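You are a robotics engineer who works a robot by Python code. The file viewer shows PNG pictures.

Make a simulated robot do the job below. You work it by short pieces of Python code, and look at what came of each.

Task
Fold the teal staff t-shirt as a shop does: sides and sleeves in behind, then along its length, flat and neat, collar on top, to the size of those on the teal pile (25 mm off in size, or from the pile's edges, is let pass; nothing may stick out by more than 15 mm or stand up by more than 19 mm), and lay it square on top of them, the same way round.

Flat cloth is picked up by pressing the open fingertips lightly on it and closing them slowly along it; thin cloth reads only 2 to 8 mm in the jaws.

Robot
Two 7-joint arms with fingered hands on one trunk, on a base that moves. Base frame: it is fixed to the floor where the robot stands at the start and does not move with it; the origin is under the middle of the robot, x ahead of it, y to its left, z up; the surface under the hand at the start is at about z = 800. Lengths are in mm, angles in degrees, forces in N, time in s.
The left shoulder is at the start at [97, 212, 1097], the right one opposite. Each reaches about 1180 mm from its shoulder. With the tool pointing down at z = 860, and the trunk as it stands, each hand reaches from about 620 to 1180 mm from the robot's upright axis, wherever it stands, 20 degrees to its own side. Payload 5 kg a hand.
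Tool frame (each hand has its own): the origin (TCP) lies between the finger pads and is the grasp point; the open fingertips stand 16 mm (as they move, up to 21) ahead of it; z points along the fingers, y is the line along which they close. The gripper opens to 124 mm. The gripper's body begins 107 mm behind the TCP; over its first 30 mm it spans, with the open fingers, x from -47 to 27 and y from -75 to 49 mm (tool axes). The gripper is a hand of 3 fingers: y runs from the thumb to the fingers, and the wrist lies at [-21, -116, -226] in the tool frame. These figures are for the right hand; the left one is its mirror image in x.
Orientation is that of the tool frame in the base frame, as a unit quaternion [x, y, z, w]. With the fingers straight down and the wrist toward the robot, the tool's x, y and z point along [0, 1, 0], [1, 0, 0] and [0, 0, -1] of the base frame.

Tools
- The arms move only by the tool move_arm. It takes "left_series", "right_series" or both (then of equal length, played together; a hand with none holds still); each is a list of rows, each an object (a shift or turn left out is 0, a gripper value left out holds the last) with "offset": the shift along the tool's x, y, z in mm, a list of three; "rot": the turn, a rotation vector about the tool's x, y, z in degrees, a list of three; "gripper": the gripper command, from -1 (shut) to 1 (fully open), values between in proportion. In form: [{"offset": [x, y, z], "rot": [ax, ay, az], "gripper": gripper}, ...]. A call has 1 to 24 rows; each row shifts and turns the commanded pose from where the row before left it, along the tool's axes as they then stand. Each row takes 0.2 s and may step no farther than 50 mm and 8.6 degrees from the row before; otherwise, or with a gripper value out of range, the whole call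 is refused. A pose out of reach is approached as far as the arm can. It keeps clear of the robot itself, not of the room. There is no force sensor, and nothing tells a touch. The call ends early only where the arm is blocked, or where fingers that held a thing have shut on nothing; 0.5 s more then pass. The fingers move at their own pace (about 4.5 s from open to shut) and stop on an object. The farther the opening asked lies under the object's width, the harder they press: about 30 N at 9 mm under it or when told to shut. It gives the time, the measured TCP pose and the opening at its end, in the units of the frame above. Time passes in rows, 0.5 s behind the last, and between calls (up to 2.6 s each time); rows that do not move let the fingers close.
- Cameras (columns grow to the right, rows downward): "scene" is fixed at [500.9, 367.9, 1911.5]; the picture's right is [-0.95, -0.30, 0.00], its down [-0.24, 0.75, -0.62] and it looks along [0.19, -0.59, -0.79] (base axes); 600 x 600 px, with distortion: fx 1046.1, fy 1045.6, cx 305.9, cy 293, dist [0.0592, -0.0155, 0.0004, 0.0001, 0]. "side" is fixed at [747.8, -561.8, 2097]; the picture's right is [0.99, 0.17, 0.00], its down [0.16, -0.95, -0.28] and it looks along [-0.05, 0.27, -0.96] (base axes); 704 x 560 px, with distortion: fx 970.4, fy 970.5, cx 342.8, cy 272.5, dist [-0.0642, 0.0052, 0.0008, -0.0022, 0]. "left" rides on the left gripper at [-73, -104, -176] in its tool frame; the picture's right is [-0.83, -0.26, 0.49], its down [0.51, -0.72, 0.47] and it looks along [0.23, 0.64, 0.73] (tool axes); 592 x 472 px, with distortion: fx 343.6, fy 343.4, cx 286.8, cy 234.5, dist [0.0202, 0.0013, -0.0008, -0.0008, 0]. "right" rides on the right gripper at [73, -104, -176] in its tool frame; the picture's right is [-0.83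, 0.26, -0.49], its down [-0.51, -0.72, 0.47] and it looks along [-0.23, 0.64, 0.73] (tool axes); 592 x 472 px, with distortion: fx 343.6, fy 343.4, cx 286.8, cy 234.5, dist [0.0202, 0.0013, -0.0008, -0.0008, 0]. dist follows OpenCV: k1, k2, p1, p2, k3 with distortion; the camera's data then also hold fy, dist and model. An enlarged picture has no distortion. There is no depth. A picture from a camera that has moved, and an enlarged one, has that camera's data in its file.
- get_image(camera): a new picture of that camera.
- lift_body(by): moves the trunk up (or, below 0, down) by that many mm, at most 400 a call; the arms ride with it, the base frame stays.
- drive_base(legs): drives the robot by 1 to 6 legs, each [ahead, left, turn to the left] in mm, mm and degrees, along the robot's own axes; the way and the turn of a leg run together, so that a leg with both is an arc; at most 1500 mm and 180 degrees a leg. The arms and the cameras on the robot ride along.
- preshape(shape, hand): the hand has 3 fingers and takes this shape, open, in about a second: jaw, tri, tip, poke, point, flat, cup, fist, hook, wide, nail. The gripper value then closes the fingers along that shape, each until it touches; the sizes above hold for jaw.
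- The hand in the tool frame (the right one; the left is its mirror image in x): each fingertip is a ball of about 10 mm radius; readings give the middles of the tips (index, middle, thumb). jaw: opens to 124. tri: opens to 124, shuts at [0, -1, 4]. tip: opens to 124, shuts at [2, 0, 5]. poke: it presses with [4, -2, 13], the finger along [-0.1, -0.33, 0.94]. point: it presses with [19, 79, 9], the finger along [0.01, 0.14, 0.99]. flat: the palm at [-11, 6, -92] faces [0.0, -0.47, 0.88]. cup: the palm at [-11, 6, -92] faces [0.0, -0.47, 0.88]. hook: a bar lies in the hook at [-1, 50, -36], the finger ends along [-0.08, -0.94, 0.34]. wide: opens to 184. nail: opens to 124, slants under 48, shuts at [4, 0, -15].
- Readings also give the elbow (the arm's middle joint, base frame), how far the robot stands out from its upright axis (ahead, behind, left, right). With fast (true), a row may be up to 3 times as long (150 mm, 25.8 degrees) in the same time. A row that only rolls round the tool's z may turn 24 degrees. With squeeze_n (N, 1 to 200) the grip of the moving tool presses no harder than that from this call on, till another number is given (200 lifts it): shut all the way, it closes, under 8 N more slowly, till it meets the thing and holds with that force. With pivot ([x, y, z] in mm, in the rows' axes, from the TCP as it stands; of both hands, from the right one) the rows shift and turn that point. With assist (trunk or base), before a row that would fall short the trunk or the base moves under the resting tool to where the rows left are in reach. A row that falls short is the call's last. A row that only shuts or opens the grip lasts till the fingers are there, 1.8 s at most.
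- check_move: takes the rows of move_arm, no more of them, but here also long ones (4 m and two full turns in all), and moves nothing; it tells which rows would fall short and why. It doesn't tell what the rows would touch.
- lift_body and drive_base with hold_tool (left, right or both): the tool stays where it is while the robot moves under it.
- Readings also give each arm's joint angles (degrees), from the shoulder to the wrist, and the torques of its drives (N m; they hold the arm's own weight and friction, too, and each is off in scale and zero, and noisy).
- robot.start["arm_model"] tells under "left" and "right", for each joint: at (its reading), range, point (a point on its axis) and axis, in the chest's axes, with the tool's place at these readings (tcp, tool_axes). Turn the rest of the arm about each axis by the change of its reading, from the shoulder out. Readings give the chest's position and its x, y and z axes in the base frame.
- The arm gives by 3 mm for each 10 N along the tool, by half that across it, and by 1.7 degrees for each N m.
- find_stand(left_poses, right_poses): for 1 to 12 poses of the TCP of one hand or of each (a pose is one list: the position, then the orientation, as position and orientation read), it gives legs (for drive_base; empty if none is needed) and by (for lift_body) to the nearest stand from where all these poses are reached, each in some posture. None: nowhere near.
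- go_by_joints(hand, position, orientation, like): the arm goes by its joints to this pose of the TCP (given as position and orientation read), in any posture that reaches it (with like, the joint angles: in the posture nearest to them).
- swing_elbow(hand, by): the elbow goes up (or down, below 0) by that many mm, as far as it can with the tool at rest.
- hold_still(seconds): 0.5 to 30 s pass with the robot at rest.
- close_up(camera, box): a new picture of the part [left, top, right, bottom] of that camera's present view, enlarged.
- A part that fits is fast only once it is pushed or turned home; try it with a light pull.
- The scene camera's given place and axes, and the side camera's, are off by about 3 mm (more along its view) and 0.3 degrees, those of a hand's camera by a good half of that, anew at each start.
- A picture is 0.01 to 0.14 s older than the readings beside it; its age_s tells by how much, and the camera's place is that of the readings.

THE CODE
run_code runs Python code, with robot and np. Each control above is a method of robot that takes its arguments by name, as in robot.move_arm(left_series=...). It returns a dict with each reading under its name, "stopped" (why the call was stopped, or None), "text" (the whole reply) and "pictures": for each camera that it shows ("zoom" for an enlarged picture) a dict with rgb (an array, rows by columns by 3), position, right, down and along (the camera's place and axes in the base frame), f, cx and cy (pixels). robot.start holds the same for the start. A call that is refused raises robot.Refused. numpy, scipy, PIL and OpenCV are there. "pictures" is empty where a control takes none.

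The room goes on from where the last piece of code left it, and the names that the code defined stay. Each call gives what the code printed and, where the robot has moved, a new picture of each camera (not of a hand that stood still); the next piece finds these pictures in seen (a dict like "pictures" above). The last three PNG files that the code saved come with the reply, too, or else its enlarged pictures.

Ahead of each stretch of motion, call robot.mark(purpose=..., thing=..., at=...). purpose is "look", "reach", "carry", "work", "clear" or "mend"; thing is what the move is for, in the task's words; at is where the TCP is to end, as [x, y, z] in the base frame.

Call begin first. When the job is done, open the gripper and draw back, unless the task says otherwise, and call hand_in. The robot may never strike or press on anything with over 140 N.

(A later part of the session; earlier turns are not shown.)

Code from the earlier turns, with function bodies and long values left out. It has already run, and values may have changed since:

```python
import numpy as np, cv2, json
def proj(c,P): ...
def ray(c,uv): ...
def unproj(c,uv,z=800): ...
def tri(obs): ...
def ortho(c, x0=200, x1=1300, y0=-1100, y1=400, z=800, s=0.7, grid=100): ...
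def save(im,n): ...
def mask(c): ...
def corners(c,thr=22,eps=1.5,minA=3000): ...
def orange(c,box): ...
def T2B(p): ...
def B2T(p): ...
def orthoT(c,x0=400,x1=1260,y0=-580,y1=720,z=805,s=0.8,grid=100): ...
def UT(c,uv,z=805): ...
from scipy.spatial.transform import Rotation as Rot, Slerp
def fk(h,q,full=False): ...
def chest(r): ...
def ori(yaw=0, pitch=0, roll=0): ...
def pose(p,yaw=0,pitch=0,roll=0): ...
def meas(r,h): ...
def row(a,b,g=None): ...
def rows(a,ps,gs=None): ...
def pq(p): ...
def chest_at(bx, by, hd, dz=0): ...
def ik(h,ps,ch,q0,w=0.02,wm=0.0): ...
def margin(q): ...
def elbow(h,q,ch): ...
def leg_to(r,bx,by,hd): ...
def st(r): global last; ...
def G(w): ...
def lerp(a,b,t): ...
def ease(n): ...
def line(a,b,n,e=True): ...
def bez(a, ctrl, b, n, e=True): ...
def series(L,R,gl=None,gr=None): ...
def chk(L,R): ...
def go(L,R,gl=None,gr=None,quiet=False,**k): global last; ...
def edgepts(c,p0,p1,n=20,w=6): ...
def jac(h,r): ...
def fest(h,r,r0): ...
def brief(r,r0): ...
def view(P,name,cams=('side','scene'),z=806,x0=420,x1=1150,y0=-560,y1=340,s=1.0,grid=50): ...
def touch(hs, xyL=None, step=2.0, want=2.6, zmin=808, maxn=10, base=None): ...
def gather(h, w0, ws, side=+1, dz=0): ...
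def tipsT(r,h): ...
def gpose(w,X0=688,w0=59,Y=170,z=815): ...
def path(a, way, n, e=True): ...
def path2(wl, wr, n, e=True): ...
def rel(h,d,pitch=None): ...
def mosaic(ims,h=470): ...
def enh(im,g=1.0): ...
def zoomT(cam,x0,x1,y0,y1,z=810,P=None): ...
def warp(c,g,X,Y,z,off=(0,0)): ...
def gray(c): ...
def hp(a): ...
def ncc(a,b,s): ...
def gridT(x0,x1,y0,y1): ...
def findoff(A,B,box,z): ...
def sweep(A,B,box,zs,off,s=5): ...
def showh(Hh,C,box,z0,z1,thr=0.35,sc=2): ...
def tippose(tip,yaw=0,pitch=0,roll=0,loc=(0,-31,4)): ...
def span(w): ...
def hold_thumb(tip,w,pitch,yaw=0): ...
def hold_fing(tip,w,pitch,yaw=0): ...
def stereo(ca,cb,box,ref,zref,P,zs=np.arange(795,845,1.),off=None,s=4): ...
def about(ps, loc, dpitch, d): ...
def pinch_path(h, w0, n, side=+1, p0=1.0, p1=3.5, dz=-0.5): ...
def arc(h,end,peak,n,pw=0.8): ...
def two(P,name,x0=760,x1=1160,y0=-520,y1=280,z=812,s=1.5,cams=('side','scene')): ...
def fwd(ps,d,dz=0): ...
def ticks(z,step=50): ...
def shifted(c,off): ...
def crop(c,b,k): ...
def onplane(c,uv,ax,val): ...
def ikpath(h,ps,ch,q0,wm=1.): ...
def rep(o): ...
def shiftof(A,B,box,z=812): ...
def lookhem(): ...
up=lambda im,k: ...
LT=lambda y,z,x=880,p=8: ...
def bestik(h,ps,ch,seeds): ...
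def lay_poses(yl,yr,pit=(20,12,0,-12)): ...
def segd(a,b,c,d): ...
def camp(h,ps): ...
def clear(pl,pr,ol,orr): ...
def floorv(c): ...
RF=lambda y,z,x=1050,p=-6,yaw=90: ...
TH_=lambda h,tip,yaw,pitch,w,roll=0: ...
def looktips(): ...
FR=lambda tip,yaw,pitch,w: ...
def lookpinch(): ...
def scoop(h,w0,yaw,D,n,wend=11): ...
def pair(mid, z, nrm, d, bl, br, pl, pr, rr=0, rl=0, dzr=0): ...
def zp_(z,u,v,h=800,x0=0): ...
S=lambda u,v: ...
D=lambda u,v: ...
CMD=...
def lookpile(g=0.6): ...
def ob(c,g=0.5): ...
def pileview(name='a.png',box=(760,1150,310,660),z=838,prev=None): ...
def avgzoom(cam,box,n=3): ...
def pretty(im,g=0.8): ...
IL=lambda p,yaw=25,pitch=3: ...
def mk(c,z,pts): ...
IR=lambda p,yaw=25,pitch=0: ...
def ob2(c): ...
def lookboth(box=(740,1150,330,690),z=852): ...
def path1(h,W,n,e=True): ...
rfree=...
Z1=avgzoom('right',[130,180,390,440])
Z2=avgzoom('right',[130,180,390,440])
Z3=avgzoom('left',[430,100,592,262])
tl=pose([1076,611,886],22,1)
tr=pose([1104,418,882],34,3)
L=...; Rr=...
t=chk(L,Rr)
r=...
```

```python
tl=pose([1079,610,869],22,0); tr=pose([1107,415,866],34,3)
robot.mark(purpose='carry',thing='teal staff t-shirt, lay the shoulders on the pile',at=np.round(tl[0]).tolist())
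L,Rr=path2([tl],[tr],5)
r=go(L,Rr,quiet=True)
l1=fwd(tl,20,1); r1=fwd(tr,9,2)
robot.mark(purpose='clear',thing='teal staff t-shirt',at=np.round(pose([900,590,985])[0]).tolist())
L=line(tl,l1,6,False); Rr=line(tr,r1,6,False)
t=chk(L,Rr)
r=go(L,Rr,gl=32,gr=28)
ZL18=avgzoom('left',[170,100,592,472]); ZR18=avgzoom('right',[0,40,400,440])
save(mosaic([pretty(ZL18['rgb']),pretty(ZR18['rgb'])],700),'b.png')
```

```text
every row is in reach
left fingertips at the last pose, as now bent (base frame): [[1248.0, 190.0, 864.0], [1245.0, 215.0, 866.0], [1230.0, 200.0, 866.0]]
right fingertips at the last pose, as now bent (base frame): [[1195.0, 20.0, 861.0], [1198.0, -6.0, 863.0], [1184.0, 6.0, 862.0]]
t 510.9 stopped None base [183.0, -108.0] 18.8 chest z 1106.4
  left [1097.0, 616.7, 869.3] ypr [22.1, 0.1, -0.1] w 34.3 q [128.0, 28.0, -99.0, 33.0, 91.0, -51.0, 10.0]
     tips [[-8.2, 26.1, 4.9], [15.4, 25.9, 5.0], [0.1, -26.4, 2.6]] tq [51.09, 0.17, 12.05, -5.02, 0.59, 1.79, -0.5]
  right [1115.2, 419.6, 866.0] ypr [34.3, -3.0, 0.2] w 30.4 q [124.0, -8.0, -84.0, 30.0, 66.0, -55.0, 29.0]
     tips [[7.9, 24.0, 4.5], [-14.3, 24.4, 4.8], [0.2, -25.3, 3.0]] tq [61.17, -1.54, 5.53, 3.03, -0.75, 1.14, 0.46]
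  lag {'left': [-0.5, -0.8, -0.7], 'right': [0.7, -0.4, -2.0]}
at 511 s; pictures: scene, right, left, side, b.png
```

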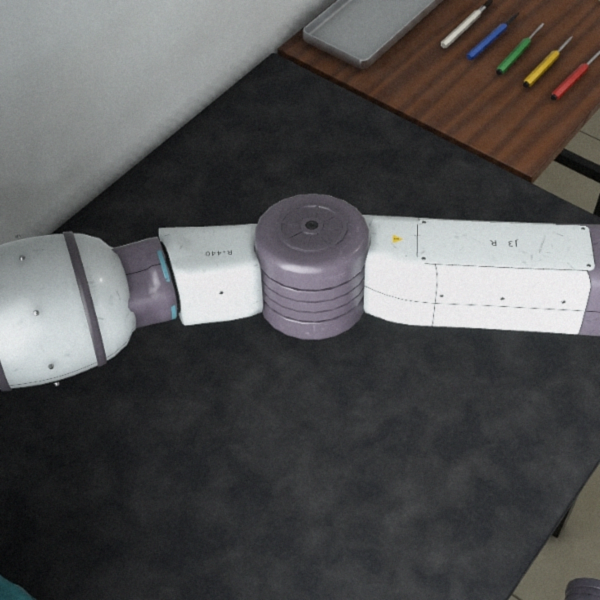

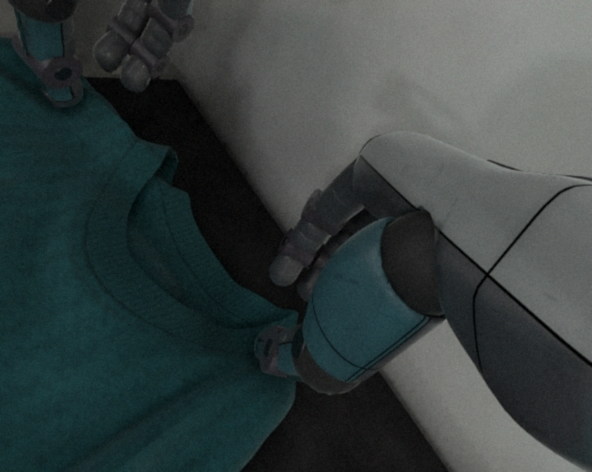

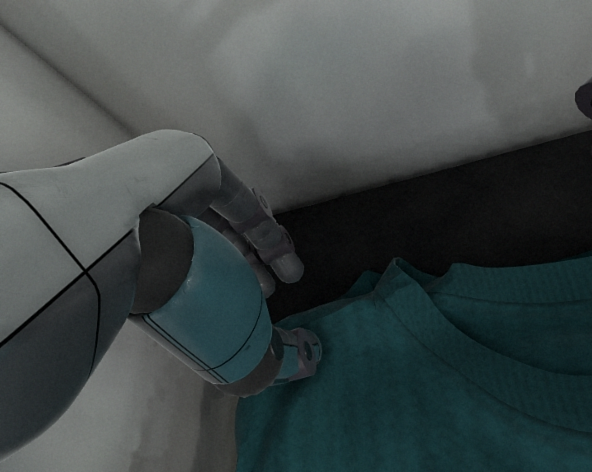

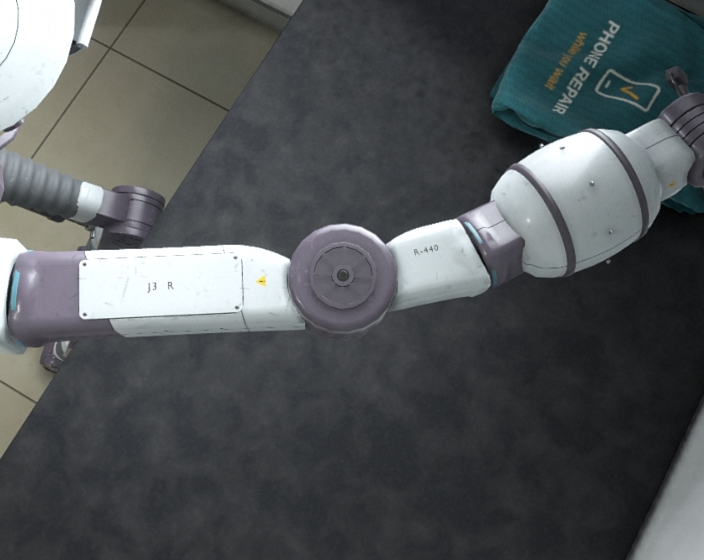

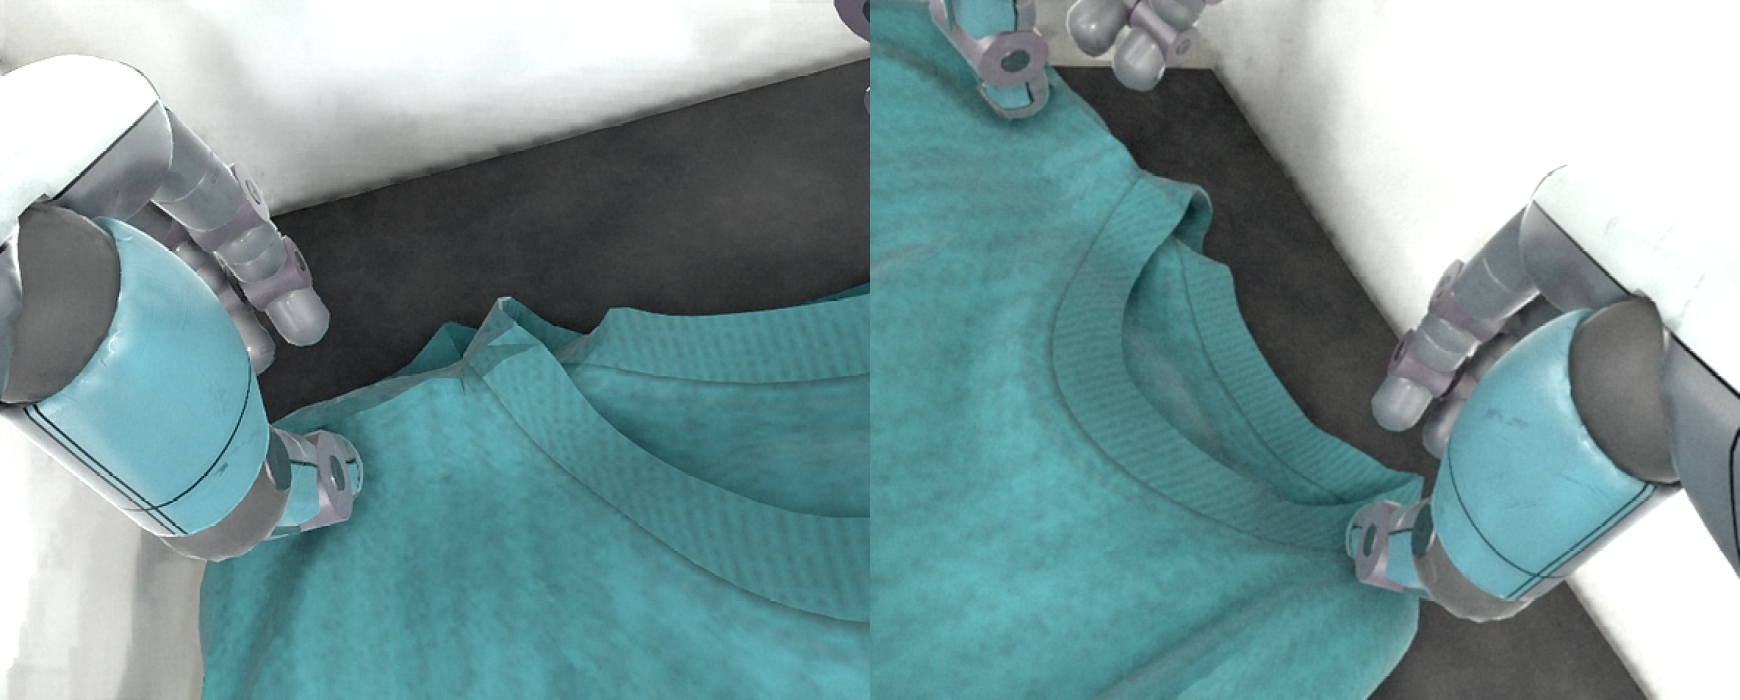

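```python
tl=pose([1000,605,965],22,0); tr=pose([1010,300,965],30,2)
robot.mark(purpose='clear',thing='teal staff t-shirt',at=np.round(tl[0]).tolist())
L,Rr=path2([pose([1092,615,910],22,0),tl],[pose([1108,412,908],34,3),tr],10)
t=chk(L,Rr)
if 'every row' in t:
    r=go(L,Rr)
    P19=lookpile(); ZL19=avgzoom('left',[200,80,592,472]); ZR19=avgzoom('right',[0,20,330,400])
    save(mosaic([pretty(ZL19['rgb']),pretty(ZR19['rgb'])],720),'b.png')
    save(np.hstack([orthoT(dict(c,rgb=pretty(c['rgb'])),880,1160,310,680,855,2.4,25) for c in (ZL19,ZR19)]),'c.png')
    print([np.round(B2T(np.array(P19[c]['position']))) for c in ('left','right')])
```

```text
every row is in reach
left fingertips at the last pose, as now bent (base frame): [[1173.0, 215.0, 960.0], [1172.0, 238.0, 960.0], [1120.0, 221.0, 962.0]]
right fingertips at the last pose, as now bent (base frame): [[1074.0, -56.0, 959.0], [1078.0, -79.0, 959.0], [1027.0, -73.0, 960.0]]
t 514.0 stopped None base [183.0, -108.0] 18.8 chest z 1107.2
  left [999.8, 604.2, 965.4] ypr [22.1, 0.1, -0.1] w 34.3 q [140.0, 45.0, -103.0, 64.0, 86.0, -57.0, 25.0]
     tips [[-8.2, 26.1, 4.9], [15.4, 25.9, 5.0], [0.1, -26.4, 2.6]] tq [40.39, -4.7, 19.21, -6.2, 0.2, 1.85, -0.53]
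  right [1010.8, 299.0, 963.7] ypr [30.1, -2.2, 0.1] w 30.1 q [130.0, 15.0, -86.0, 79.0, 62.0, -73.0, 56.0]
     tips [[7.9, 24.0, 4.5], [-14.3, 24.4, 4.8], [0.2, -25.3, 3.0]] tq [56.37, -0.22, 11.94, 0.04, -1.43, 0.73, 0.29]
  lag {'left': [-0.2, -0.8, 0.4], 'right': [0.8, -1.0, -1.3]}
[array([ 930.,  498., 1142.]), array([ 879.,  306., 1136.])]
at 514 s; pictures: scene, right, left, side, a.png, b.png, c.png
```

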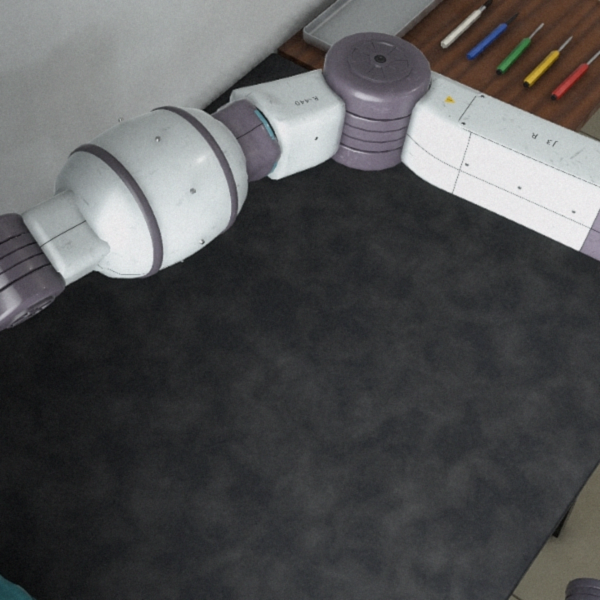

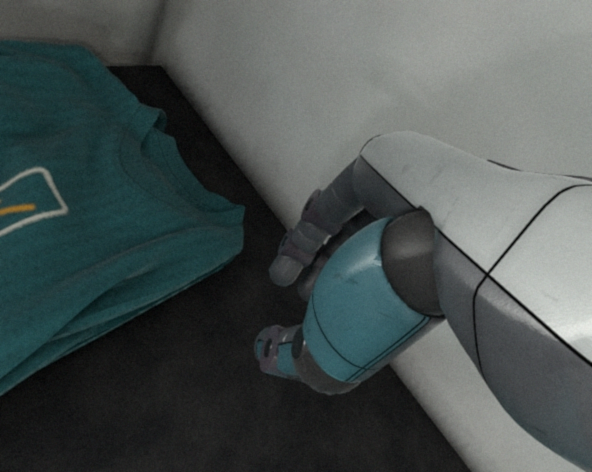

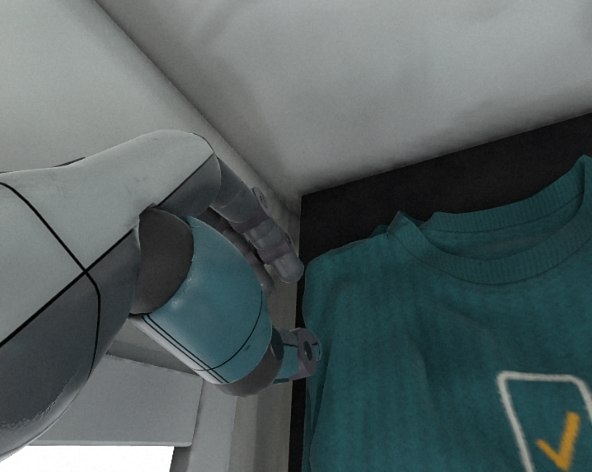

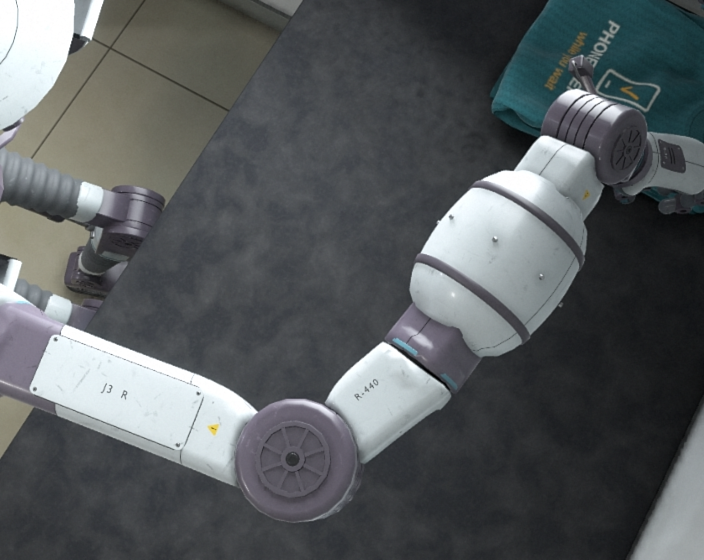

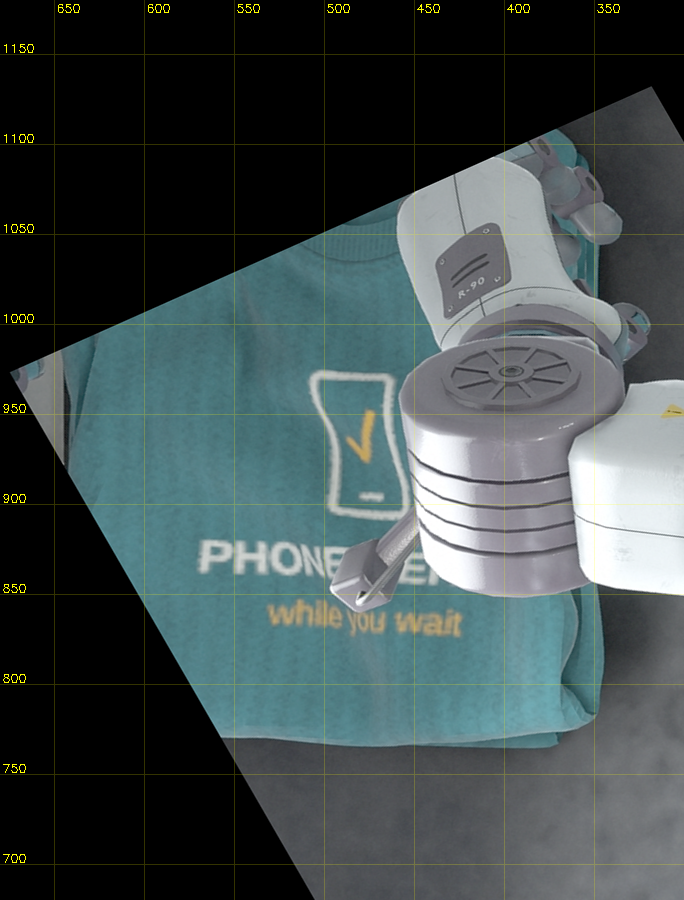

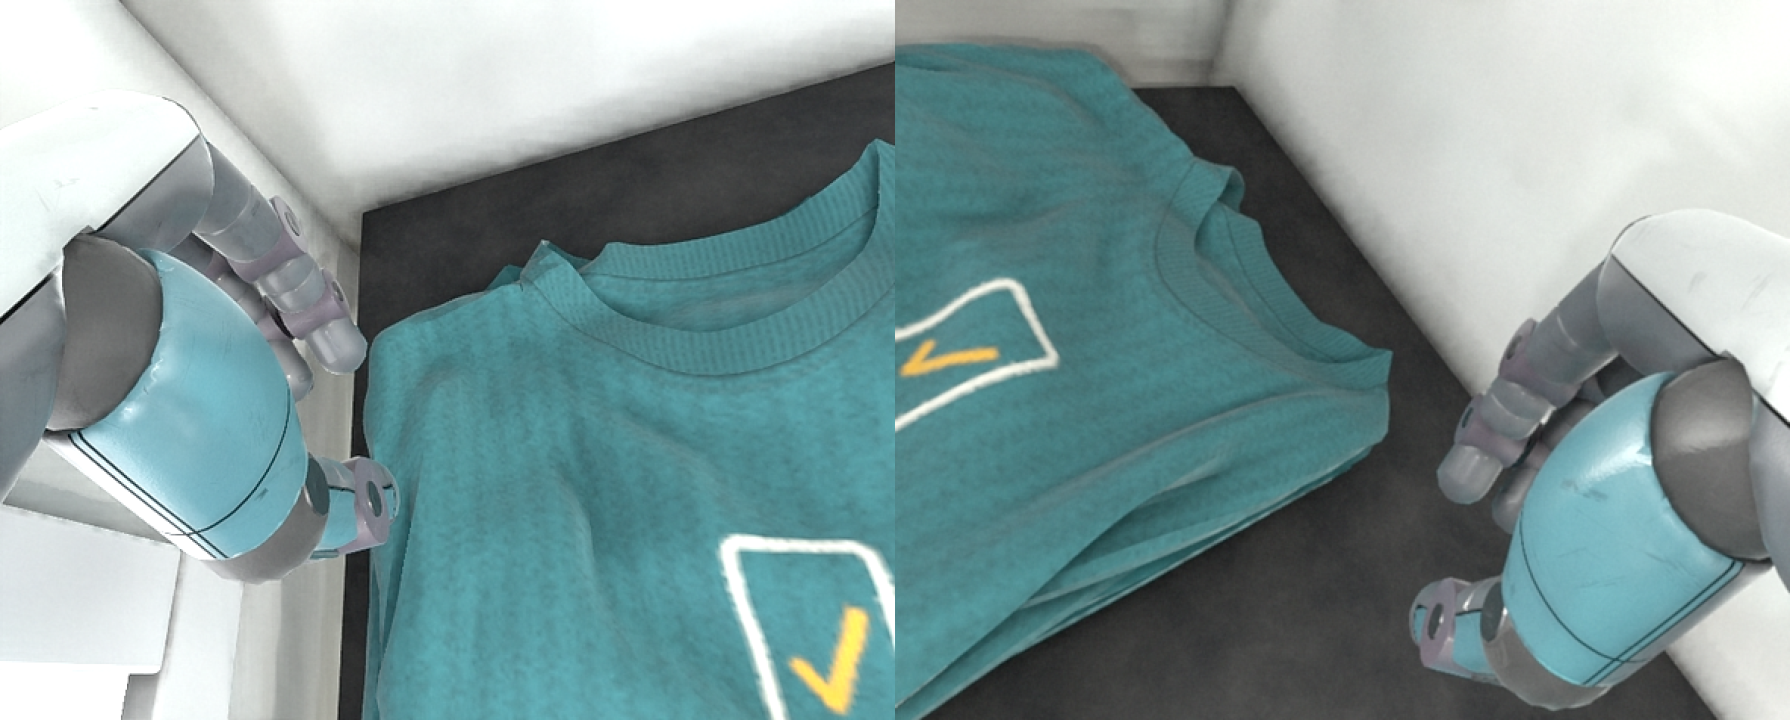

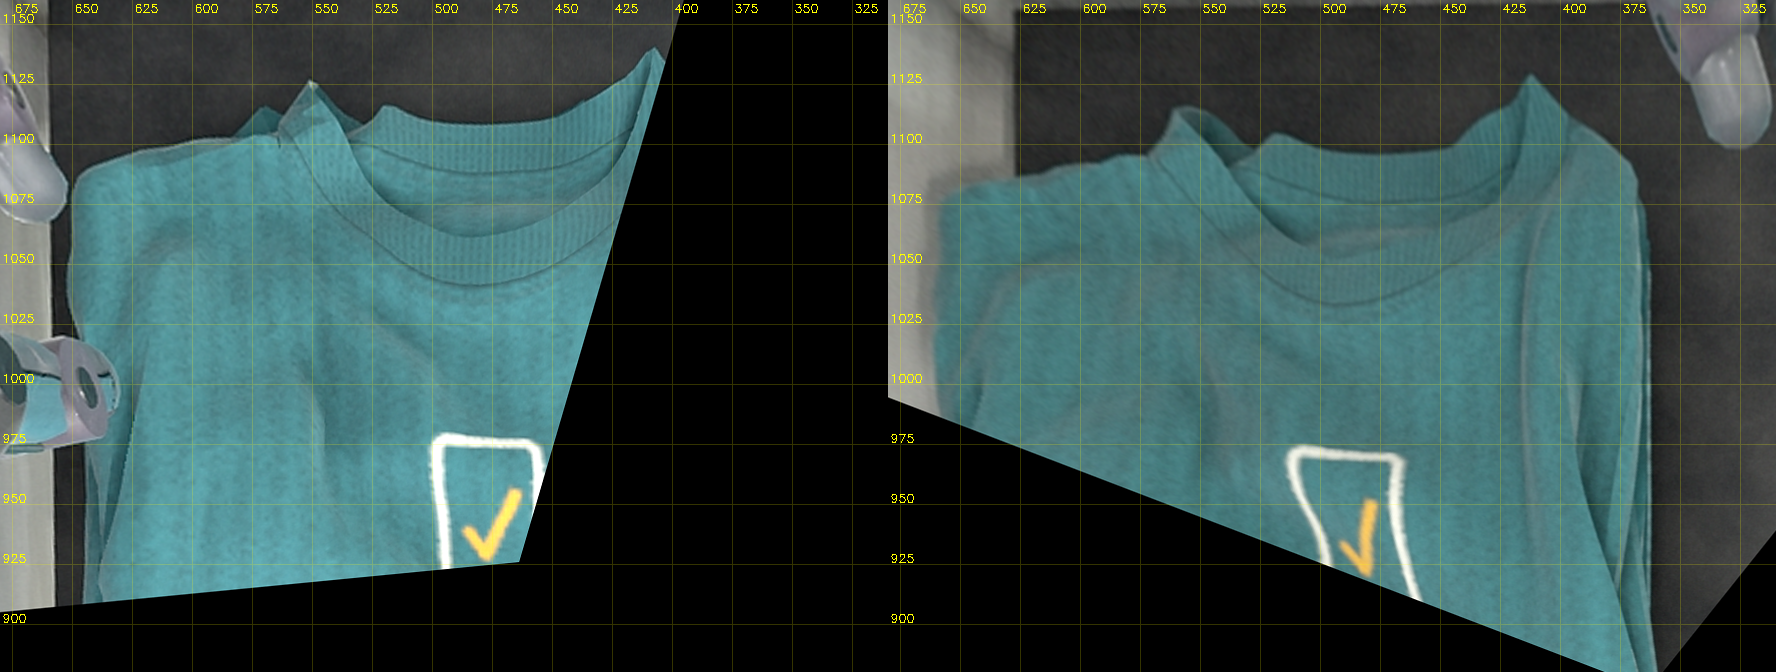

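```python
FL=[avgzoom('left',b,4) for b in ([280,150,460,330],[420,130,592,302],[280,300,452,472],[420,290,592,472])]
FRr=[avgzoom('right',b,4) for b in ([0,20,190,210],[70,130,260,320],[0,200,200,400])]
tl=pose([835,600,975],24,0); tr=pose([835,265,975],30,2)
robot.mark(purpose='clear',thing='teal staff t-shirt',at=np.round(tl[0]).tolist())
L,Rr=path2([tl],[tr],8)
t=chk(L,Rr)
if 'every row' in t:
    r=go(L,Rr); print(B2T(np.array(last['left_elbow'])))
    P20=lookpile(); ZL20=avgzoom('left',[250,20,592,472],4); ZR20=avgzoom('right',[0,0,330,400],4)
    save(mosaic([pretty(ZL20['rgb']),pretty(ZR20['rgb'])],720),'b.png')
    save(np.hstack([orthoT(dict(c,rgb=pretty(c['rgb'])),730,1160,310,690,855,2.2,25) for c in (ZL20,ZR20)]),'c.png')
    print([np.round(B2T(np.array(P20[c]['position']))) for c in ('left','right')])
```

```text
every row is in reach
left fingertips at the last pose, as now bent (base frame): [[1017.0, 268.0, 970.0], [1015.0, 291.0, 970.0], [963.0, 272.0, 972.0]]
right fingertips at the last pose, as now bent (base frame): [[898.0, -29.0, 970.0], [902.0, -52.0, 970.0], [851.0, -45.0, 970.0]]
t 516.2 stopped None base [183.0, -108.0] 18.8 chest z 1106.8
  left [835.1, 599.6, 975.5] ypr [23.8, 0.2, -0.1] w 34.3 q [147.0, 66.0, -106.0, 93.0, 79.0, -62.0, 35.0]
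     tips [[-8.2, 26.1, 4.9], [15.4, 25.9, 5.0], [0.1, -26.4, 2.6]] tq [30.2, -10.6, 22.51, -6.9, 0.11, 1.62, -0.65]
  right [835.8, 264.1, 974.5] ypr [30.1, -1.9, -0.1] w 30.1 q [133.0, 20.0, -86.0, 106.0, 61.0, -84.0, 76.0]
     tips [[7.9, 24.0, 4.5], [-14.3, 24.4, 4.8], [0.2, -25.3, 3.0]] tq [48.47, 0.22, 12.92, -1.58, -1.71, 0.14, 0.43]
  lag {'left': [0.1, -0.4, 0.5], 'right': [0.8, -0.9, -0.5]}
[ 279.34522079  592.92651958 1170.1       ]
[array([ 769.,  491., 1153.]), array([ 704.,  272., 1148.])]
at 516 s; pictures: scene, right, left, side, a.png, b.png, c.png
```

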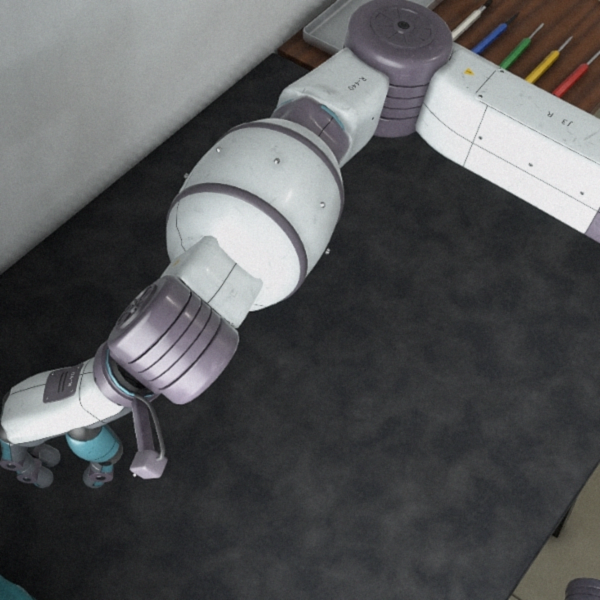

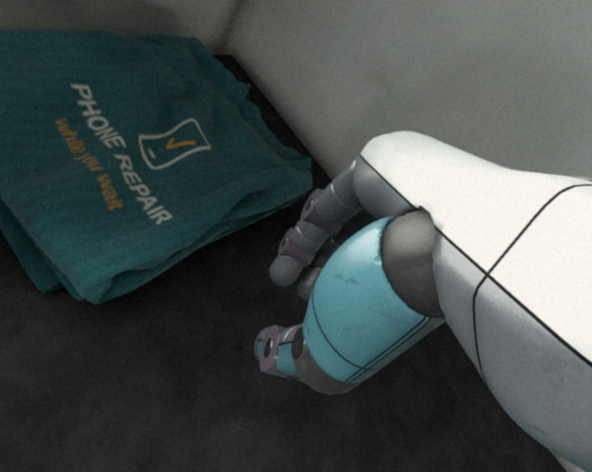

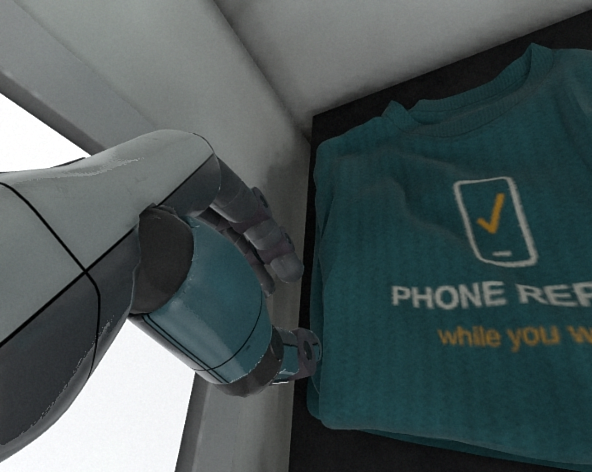

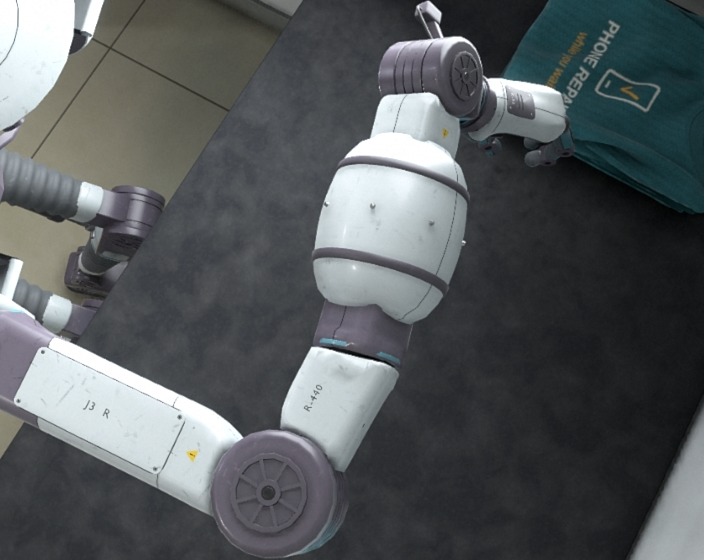

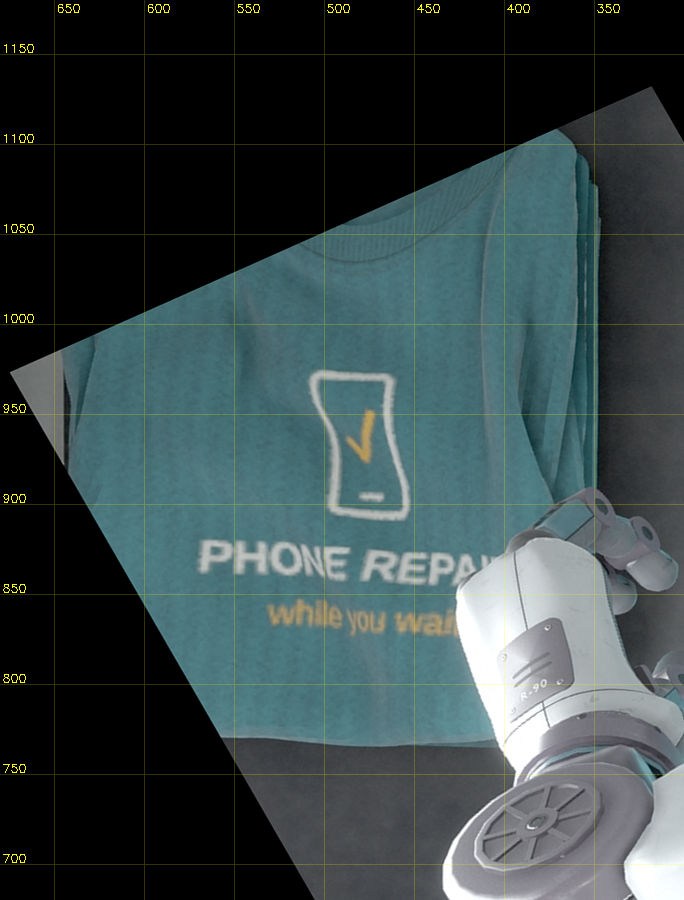

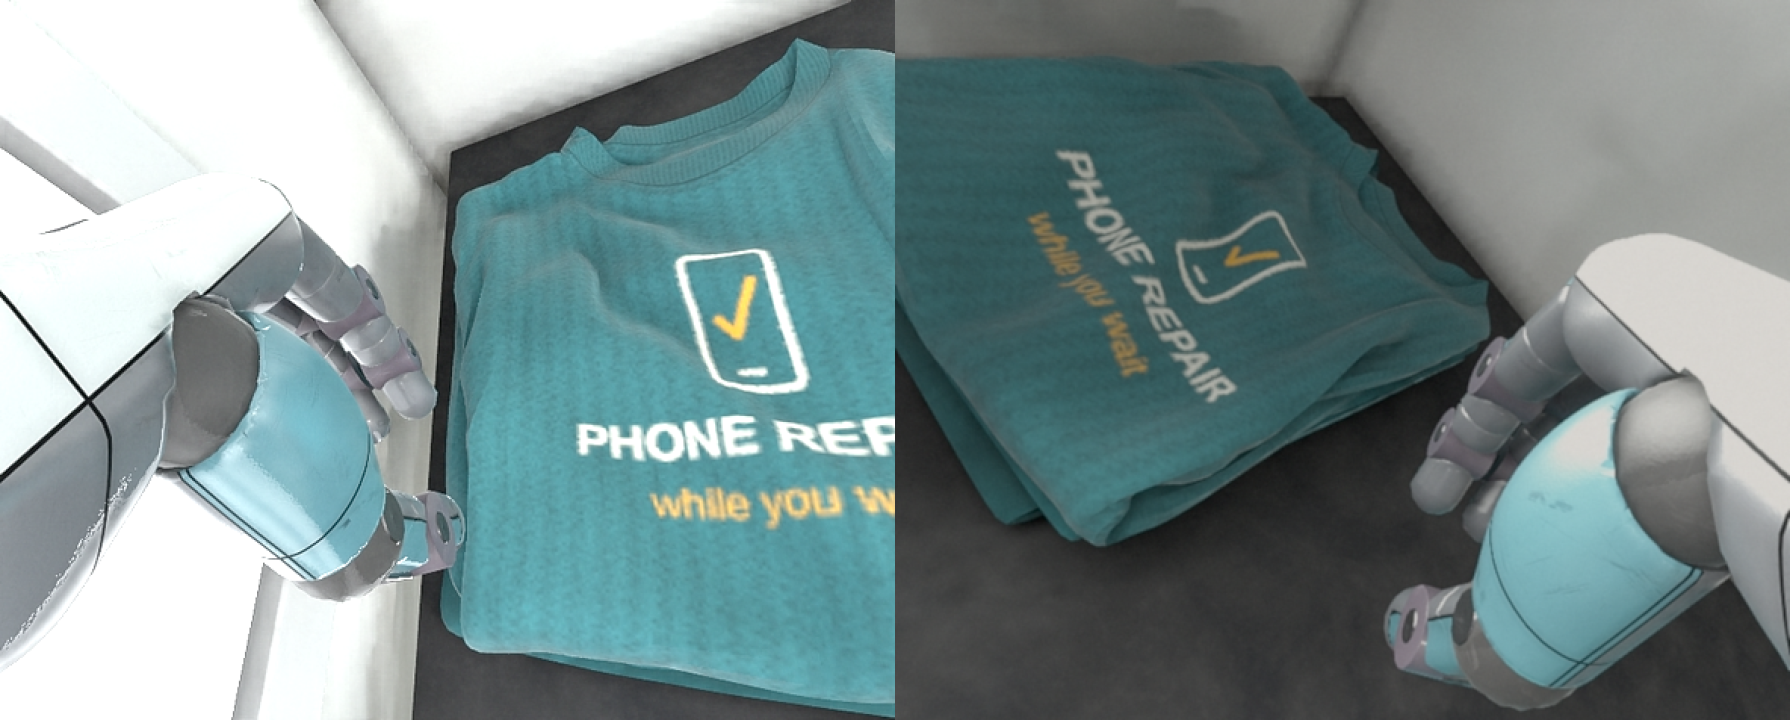

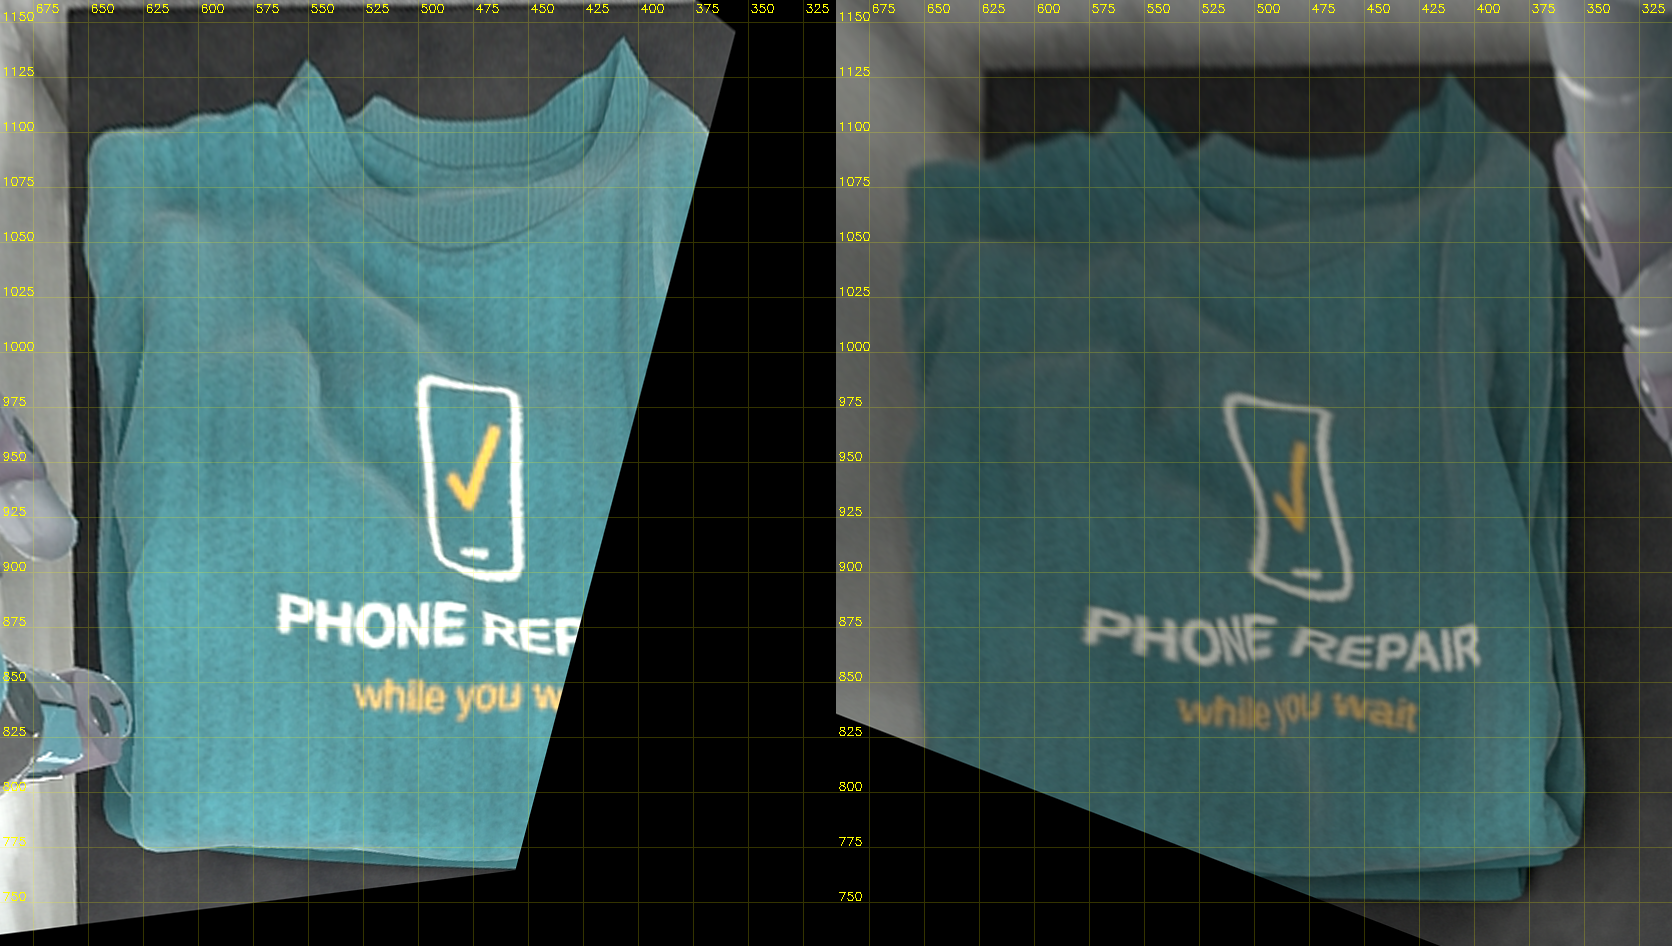

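```python
def tiles(cam,x0,x1,y0,y1,z=858,n=3,nx=2,ny=2):
    c=robot.get_image(camera=cam)['pictures'][cam]; H,W=c['rgb'].shape[:2]; out=[]
    xs=np.linspace(x0,x1,nx+1); ys=np.linspace(y0,y1,ny+1)
    for i in range(nx):
        for j in range(ny):
            uv=proj(c,T2B([[x,y,zz] for x in (xs[i]-8,xs[i+1]+8) for y in (ys[j]-8,ys[j+1]+8) for zz in (z-18,z+22)]))
            b=[max(0,uv[:,0].min()),max(0,uv[:,1].min()),min(W,uv[:,0].max()),min(H,uv[:,1].max())]
            if b[2]-b[0]>20 and b[3]-b[1]>20: out.append(avgzoom(cam,[int(v) for v in b],n))
    return out
def mwarp(T,G_,X,Y,z,off=(0,0)):
    acc=np.zeros(X.shape,np.float32); cnt=np.zeros(X.shape,np.float32)
    for c,g in zip(T,G_):
        a=warp(c,g,X,Y,z,off); m=np.isfinite(a); acc[m]+=a[m]; cnt[m]+=1
    return np.where(cnt>0,acc/np.maximum(cnt,1),np.nan).astype(np.float32)
def prep(T):
    out=[]
    for c in T:
        g=gray(c); ppm=c['f']/np.linalg.norm(np.array(c['position'])-T2B([940,500,858]))
        d=cv2.GaussianBlur(g,(0,0),max(0.5,0.7*ppm))-cv2.GaussianBlur(g,(0,0),3.2*ppm)
        f=c['rgb'].astype(float); 
        out.append(np.clip(d,-0.03,0.03).astype(np.float32))
    return out
def msweep(TA,TB,box,zs,off,s=4,dzb=0):
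    X,Y=gridT(*box); ga,gb=prep(TA),prep(TB); V=[]
    for z in zs:
        a=mwarp(TA,ga,X,Y,z); b=mwarp(TB,gb,X,Y,z+dzb,off); m=np.isfinite(a)&np.isfinite(b)
        V.append(np.where(m,ncc(np.where(m,a,0),np.where(m,b,0),s),0))
    return np.array(V)
TL=tiles('left',760,1145,350,660); TR_=tiles('right',760,1145,345,660); TS=tiles('side',760,1120,345,660)
print(len(TL),len(TR_),len(TS))
for nm,A,B in (('S-L',P20['zoom'],ZL20),('S-R',P20['zoom'],ZR20),('L-R',ZL20,ZR20)):
    print(nm,[ (z,np.round(findoff(A,B,(825,885,490,575),z)[0],1).tolist(),round(findoff(A,B,(825,885,490,575),z)[1],2)) for z in (852,858,864,870)])
```

```text
4 4 4
S-L [(852, [7.2, -0.2], 0.48), (858, [5.1, 2.8], 0.47), (864, [3.0, 5.6], 0.45), (870, [1.0, 8.6], 0.41)]
S-R [(852, [-0.4, 7.2], 0.44), (858, [-2.7, 6.0], 0.48), (864, [-5.7, 4.8], 0.51), (870, [-9.6, 3.1], 0.55)]
L-R [(852, [-6.9, 6.8], 0.48), (858, [-8.1, 2.4], 0.45), (864, [-9.1, -2.1], 0.46), (870, [-10.4, -6.8], 0.48)]
at 516 s; pictures: 1062_zoom.png, 1063_zoom.png, 1064_zoom.png
```

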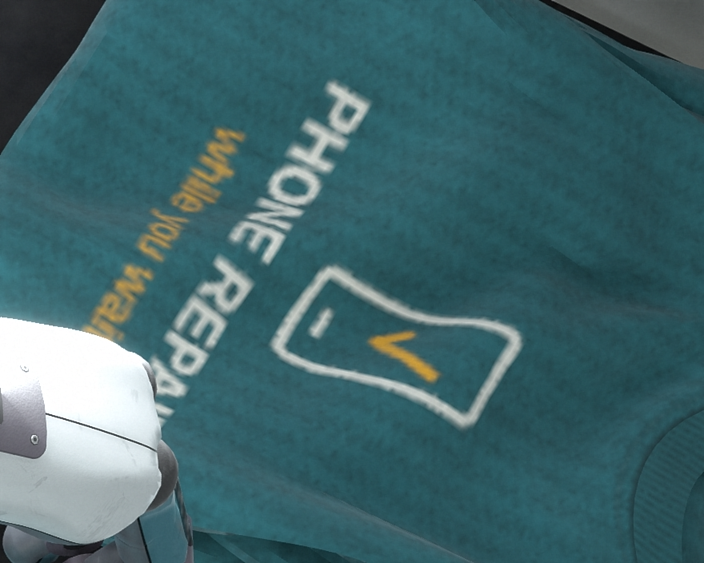

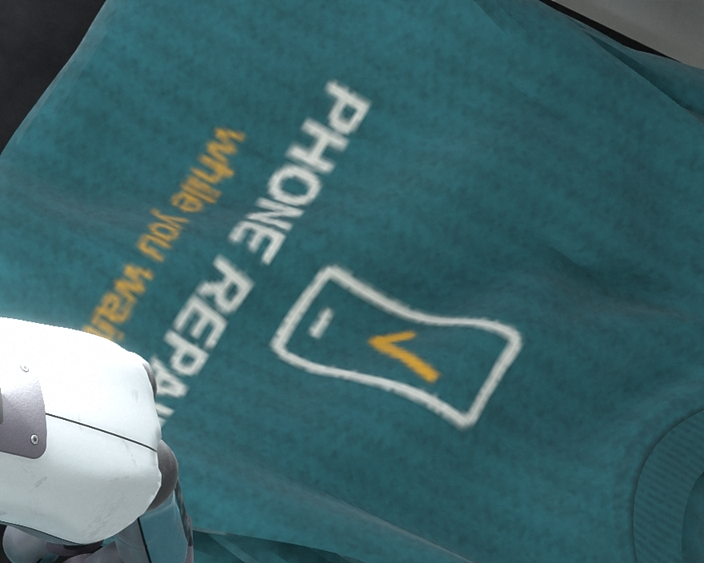

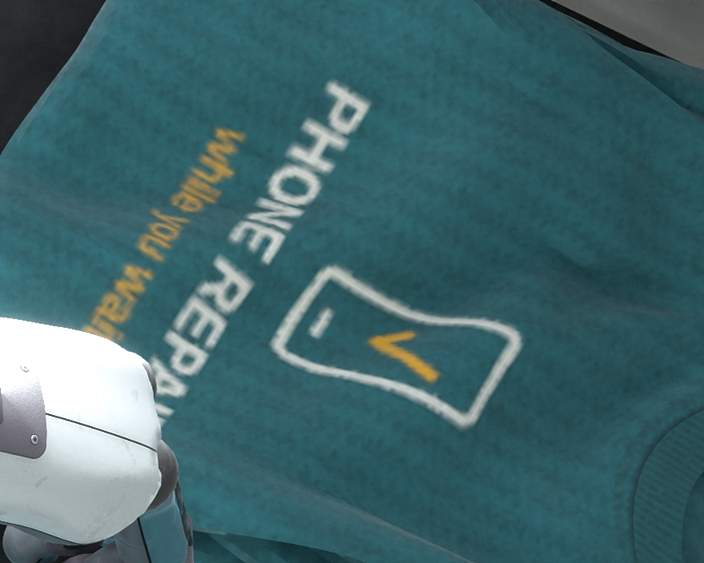

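```python
from scipy.ndimage import median_filter
def allsweep(sets,box,zs,s=3.5):
    X,Y=gridT(*box); G_=[prep(T) for T,_ in sets]; V=[];N=[]
    for z in zs:
        W=[mwarp(T,g,X,Y,z,off) for (T,off),g in zip(sets,G_)]; v=0;n=0
        for i in range(len(W)):
            for j in range(i):
                m=np.isfinite(W[i])&np.isfinite(W[j])
                v=v+np.where(m,np.maximum(ncc(np.where(m,W[i],0),np.where(m,W[j],0),s),0)**2,0); n=n+m
        V.append(v);N.append(n)
    return np.array(V),np.array(N)
def sgm(V,P1=0.04,P2=1.2):
    C=-V.transpose(1,2,0).astype(np.float32); S=np.zeros_like(C)
    for ax in (0,1):
        for rev in (1,-1):
            c=np.moveaxis(C,ax,0)[::rev]; Lr=np.zeros_like(c); Lr[0]=c[0]
            for i in range(1,len(c)):
                p=Lr[i-1]; mn=p.min(-1,keepdims=True); b=np.minimum(p,mn+P2)
                for d in (1,2):
                    b[:,d:]=np.minimum(b[:,d:],p[:,:-d]+P1*d*d); b[:,:-d]=np.minimum(b[:,:-d],p[:,d:]+P1*d*d)
                Lr[i]=c[i]+b-mn
            S+=np.moveaxis(Lr[::rev],0,ax)
    return S.argmin(-1)
BOX=(750,1150,335,670); zs=np.arange(832,892,1.)
V,N=allsweep([(TS,(0,0)),(TL,(5.1,2.8)),(TR_,(-2.7,6.0))],BOX,zs)
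k=sgm(V); H1=zs[k]; C1=np.take_along_axis(V,k[None],0)[0]
save(showh(H1,C1,BOX,840,885,0.12,2.2),'a.png')
m=C1>0.2; print(np.percentile(H1[m],[5,25,50,75,95,99,99.8]))
```

```text
[835. 853. 863. 872. 886. 891. 891.]
at 516 s; pictures: a.png
```

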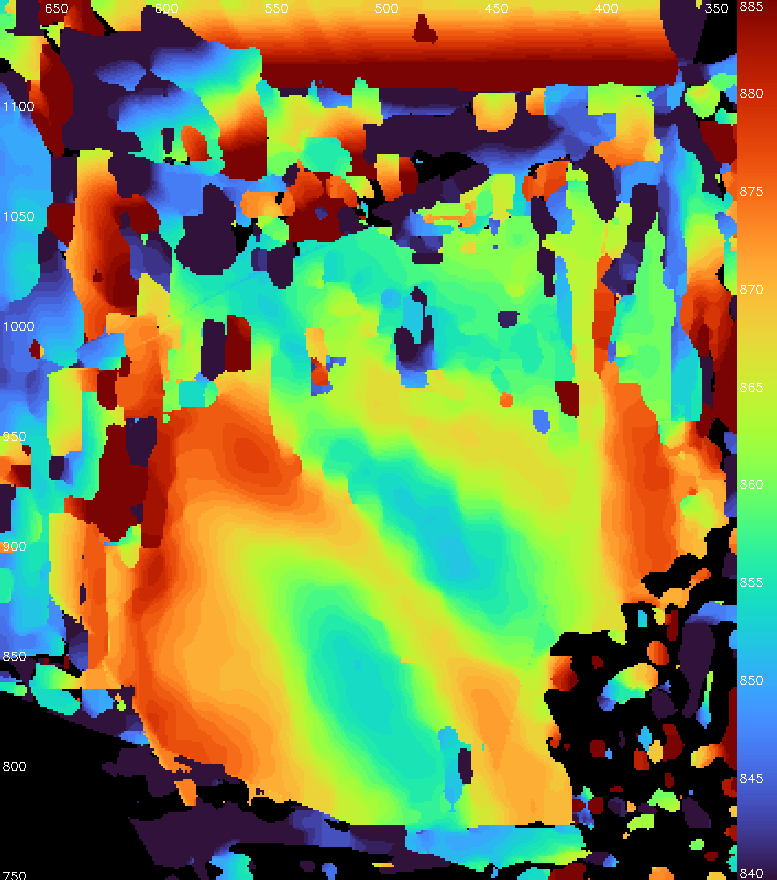

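```python
from scipy.optimize import least_squares
def hires(T,G_,box,z,off,s=2):
    X,Y=np.meshgrid(np.arange(box[1],box[0],-1/s),np.arange(box[3],box[2],-1/s),indexing='ij')
    zz=z if np.isscalar(z) else cv2.resize(z.astype(np.float32),X.shape[::-1],interpolation=cv2.INTER_LINEAR)
    return mwarp(T,G_,X,Y,zz,off),X,Y,np.broadcast_to(zz,X.shape)
def matchviews(views,box,z,refs,step=10,hw=11,sr=9,thr=0.5):
    W={k:hires(T,prep(T),box,z,off) for k,(T,off) in views.items()}; tracks=[]
    s=2;h=hw*s;r=sr*s; Hh,Ww=W[refs[0]][0].shape
    for ref in refs:
        A,X,Y,Z=W[ref]
        for i in range(h+r,Hh-h-r,step*s):
            for j in range(h+r,Ww-h-r,step*s):
                a=A[i-h:i+h+1,j-h:j+h+1]
                if not np.isfinite(a).all(): continue
                o=views[ref][1]; tr={ref:(X[i,j]+o[0],Y[i,j]+o[1],Z[i,j])}
                for k in views:
                    if k==ref: continue
                    b=W[k][0][i-h-r:i+h+r+1,j-h-r:j+h+r+1]
                    if np.isfinite(b).mean()<0.8: continue
                    m=cv2.matchTemplate(np.nan_to_num(b),a,cv2.TM_CCOEFF_NORMED); p,q=np.unravel_index(m.argmax(),m.shape)
                    if m[p,q]<thr or not(0<p<2*r and 0<q<2*r): continue
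                    m2=m.copy(); m2[max(0,p-5):p+6,max(0,q-5):q+6]=-1
                    if m2.max()>m[p,q]*0.8: continue
                    sub=lambda l,c,r_:0.5*(l-r_)/(l-2*c+r_)
                    di=p-r+sub(*m[p-1:p+2,q]); dj=q-r+sub(*m[p,q-1:q+2]); o=views[k][1]
                    tr[k]=(X[i,j]-di/s+o[0],Y[i,j]-dj/s+o[1],Z[int(round(i+di)),int(round(j+dj))])
                if len(tr)>1: tracks.append(tr)
    return tracks
def adjust(views,tracks,fixed='S'):
    keys=[k for k in views if k!=fixed]; C0={k:np.array(views[k][0][0]['position'],float) for k in views}
    allk=list(views); D=np.zeros((len(tracks),len(allk),3)); M=np.zeros((len(tracks),len(allk)))
    for n,t in enumerate(tracks):
        for k,p in t.items():
            d=T2B(list(p))-C0[k]; D[n,allk.index(k)]=d/np.linalg.norm(d); M[n,allk.index(k)]=1
    def solve(x):
        Cs=[];Ds=[]
        for i,k in enumerate(allk):
            v=x[6*keys.index(k):6*keys.index(k)+6] if k in keys else np.zeros(6)
            Cs.append(C0[k]+v[:3]); Ds.append(D[:,i]@Rot.from_rotvec(np.radians(v[3:])).as_matrix().T)
        Cs=np.array(Cs);Ds=np.stack(Ds,1)
        Pm=(np.eye(3)-Ds[...,None]*Ds[...,None,:])*M[...,None,None]
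        p=np.linalg.solve(Pm.sum(1),np.einsum('nkij,kj->ni',Pm,Cs)[...,None])[...,0]
        return p,np.einsum('nkij,nkj->nki',Pm,p[:,None]-Cs[None])
    def f(x):
        p,e=solve(x); return np.r_[(e[M>0]/0.35).ravel()*0.3,(x.reshape(-1,6)/np.array([4,4,4,.4,.4,.4])).ravel()]
    x=least_squares(f,np.zeros(6*len(keys)),loss='cauchy',f_scale=1.0).x
    p,e=solve(x); out={}
    for k in views:
        v=x[6*keys.index(k):6*keys.index(k)+6] if k in keys else np.zeros(6); R_=Rot.from_rotvec(np.radians(v[3:])).as_matrix()
        print(k,int(M[:,allk.index(k)].sum()),np.round(B2T(v[:3]),1),np.round(v[3:],2))
        out[k]=([dict(c,position=np.array(c['position'])+v[:3],right=R_@np.array(c['right']),down=R_@np.array(c['down']),along=R_@np.array(c['along'])) for c in views[k][0]],(0,0))
    er=np.linalg.norm(e,axis=-1).max(1); print('res',np.percentile(er,[50,80,95]))
    return out,B2T(p),er,M.sum(1)
views={'S':(TS,(0,0)),'L':(TL,(5.1,2.8)),'R':(TR_,(-2.7,6.0)),'L19':(FL,(5.1,2.8)),'R19':(FRr,(-4,6.0))}
tk=matchviews(views,(745,1150,325,680),862.,['L','S','L19'])
print(len(tk))
VA,pts,er,nv=adjust(views,tk)
zs=np.arange(832,895,1.)
V,N=allsweep(list(VA.values()),BOX,zs,s=3)
k=sgm(V/np.sqrt(np.maximum(N,1))); H1=zs[k]; C1=np.take_along_axis(V,k[None],0)[0]
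save(showh(H1,C1,BOX,840,885,0.15,2.2),'a.png')
```

```text
977
S 764 [0. 0. 0.] [0. 0. 0.]
L 719 [-0.2 -3.4 -3.2] [ 0.2   0.41 -0.12]
R 556 [ 2.1 -5.2  0.8] [-0.01 -0.06 -0.33]
L19 378 [ 0.1 -2.9 -2.9] [ 0.04  0.72 -0.21]
R19 347 [ 1.3 -6.6 -0.1] [-0.05 -0.16 -0.38]
res [0.1039597  0.22065194 0.54761693]
at 516 s; pictures: a.png
```

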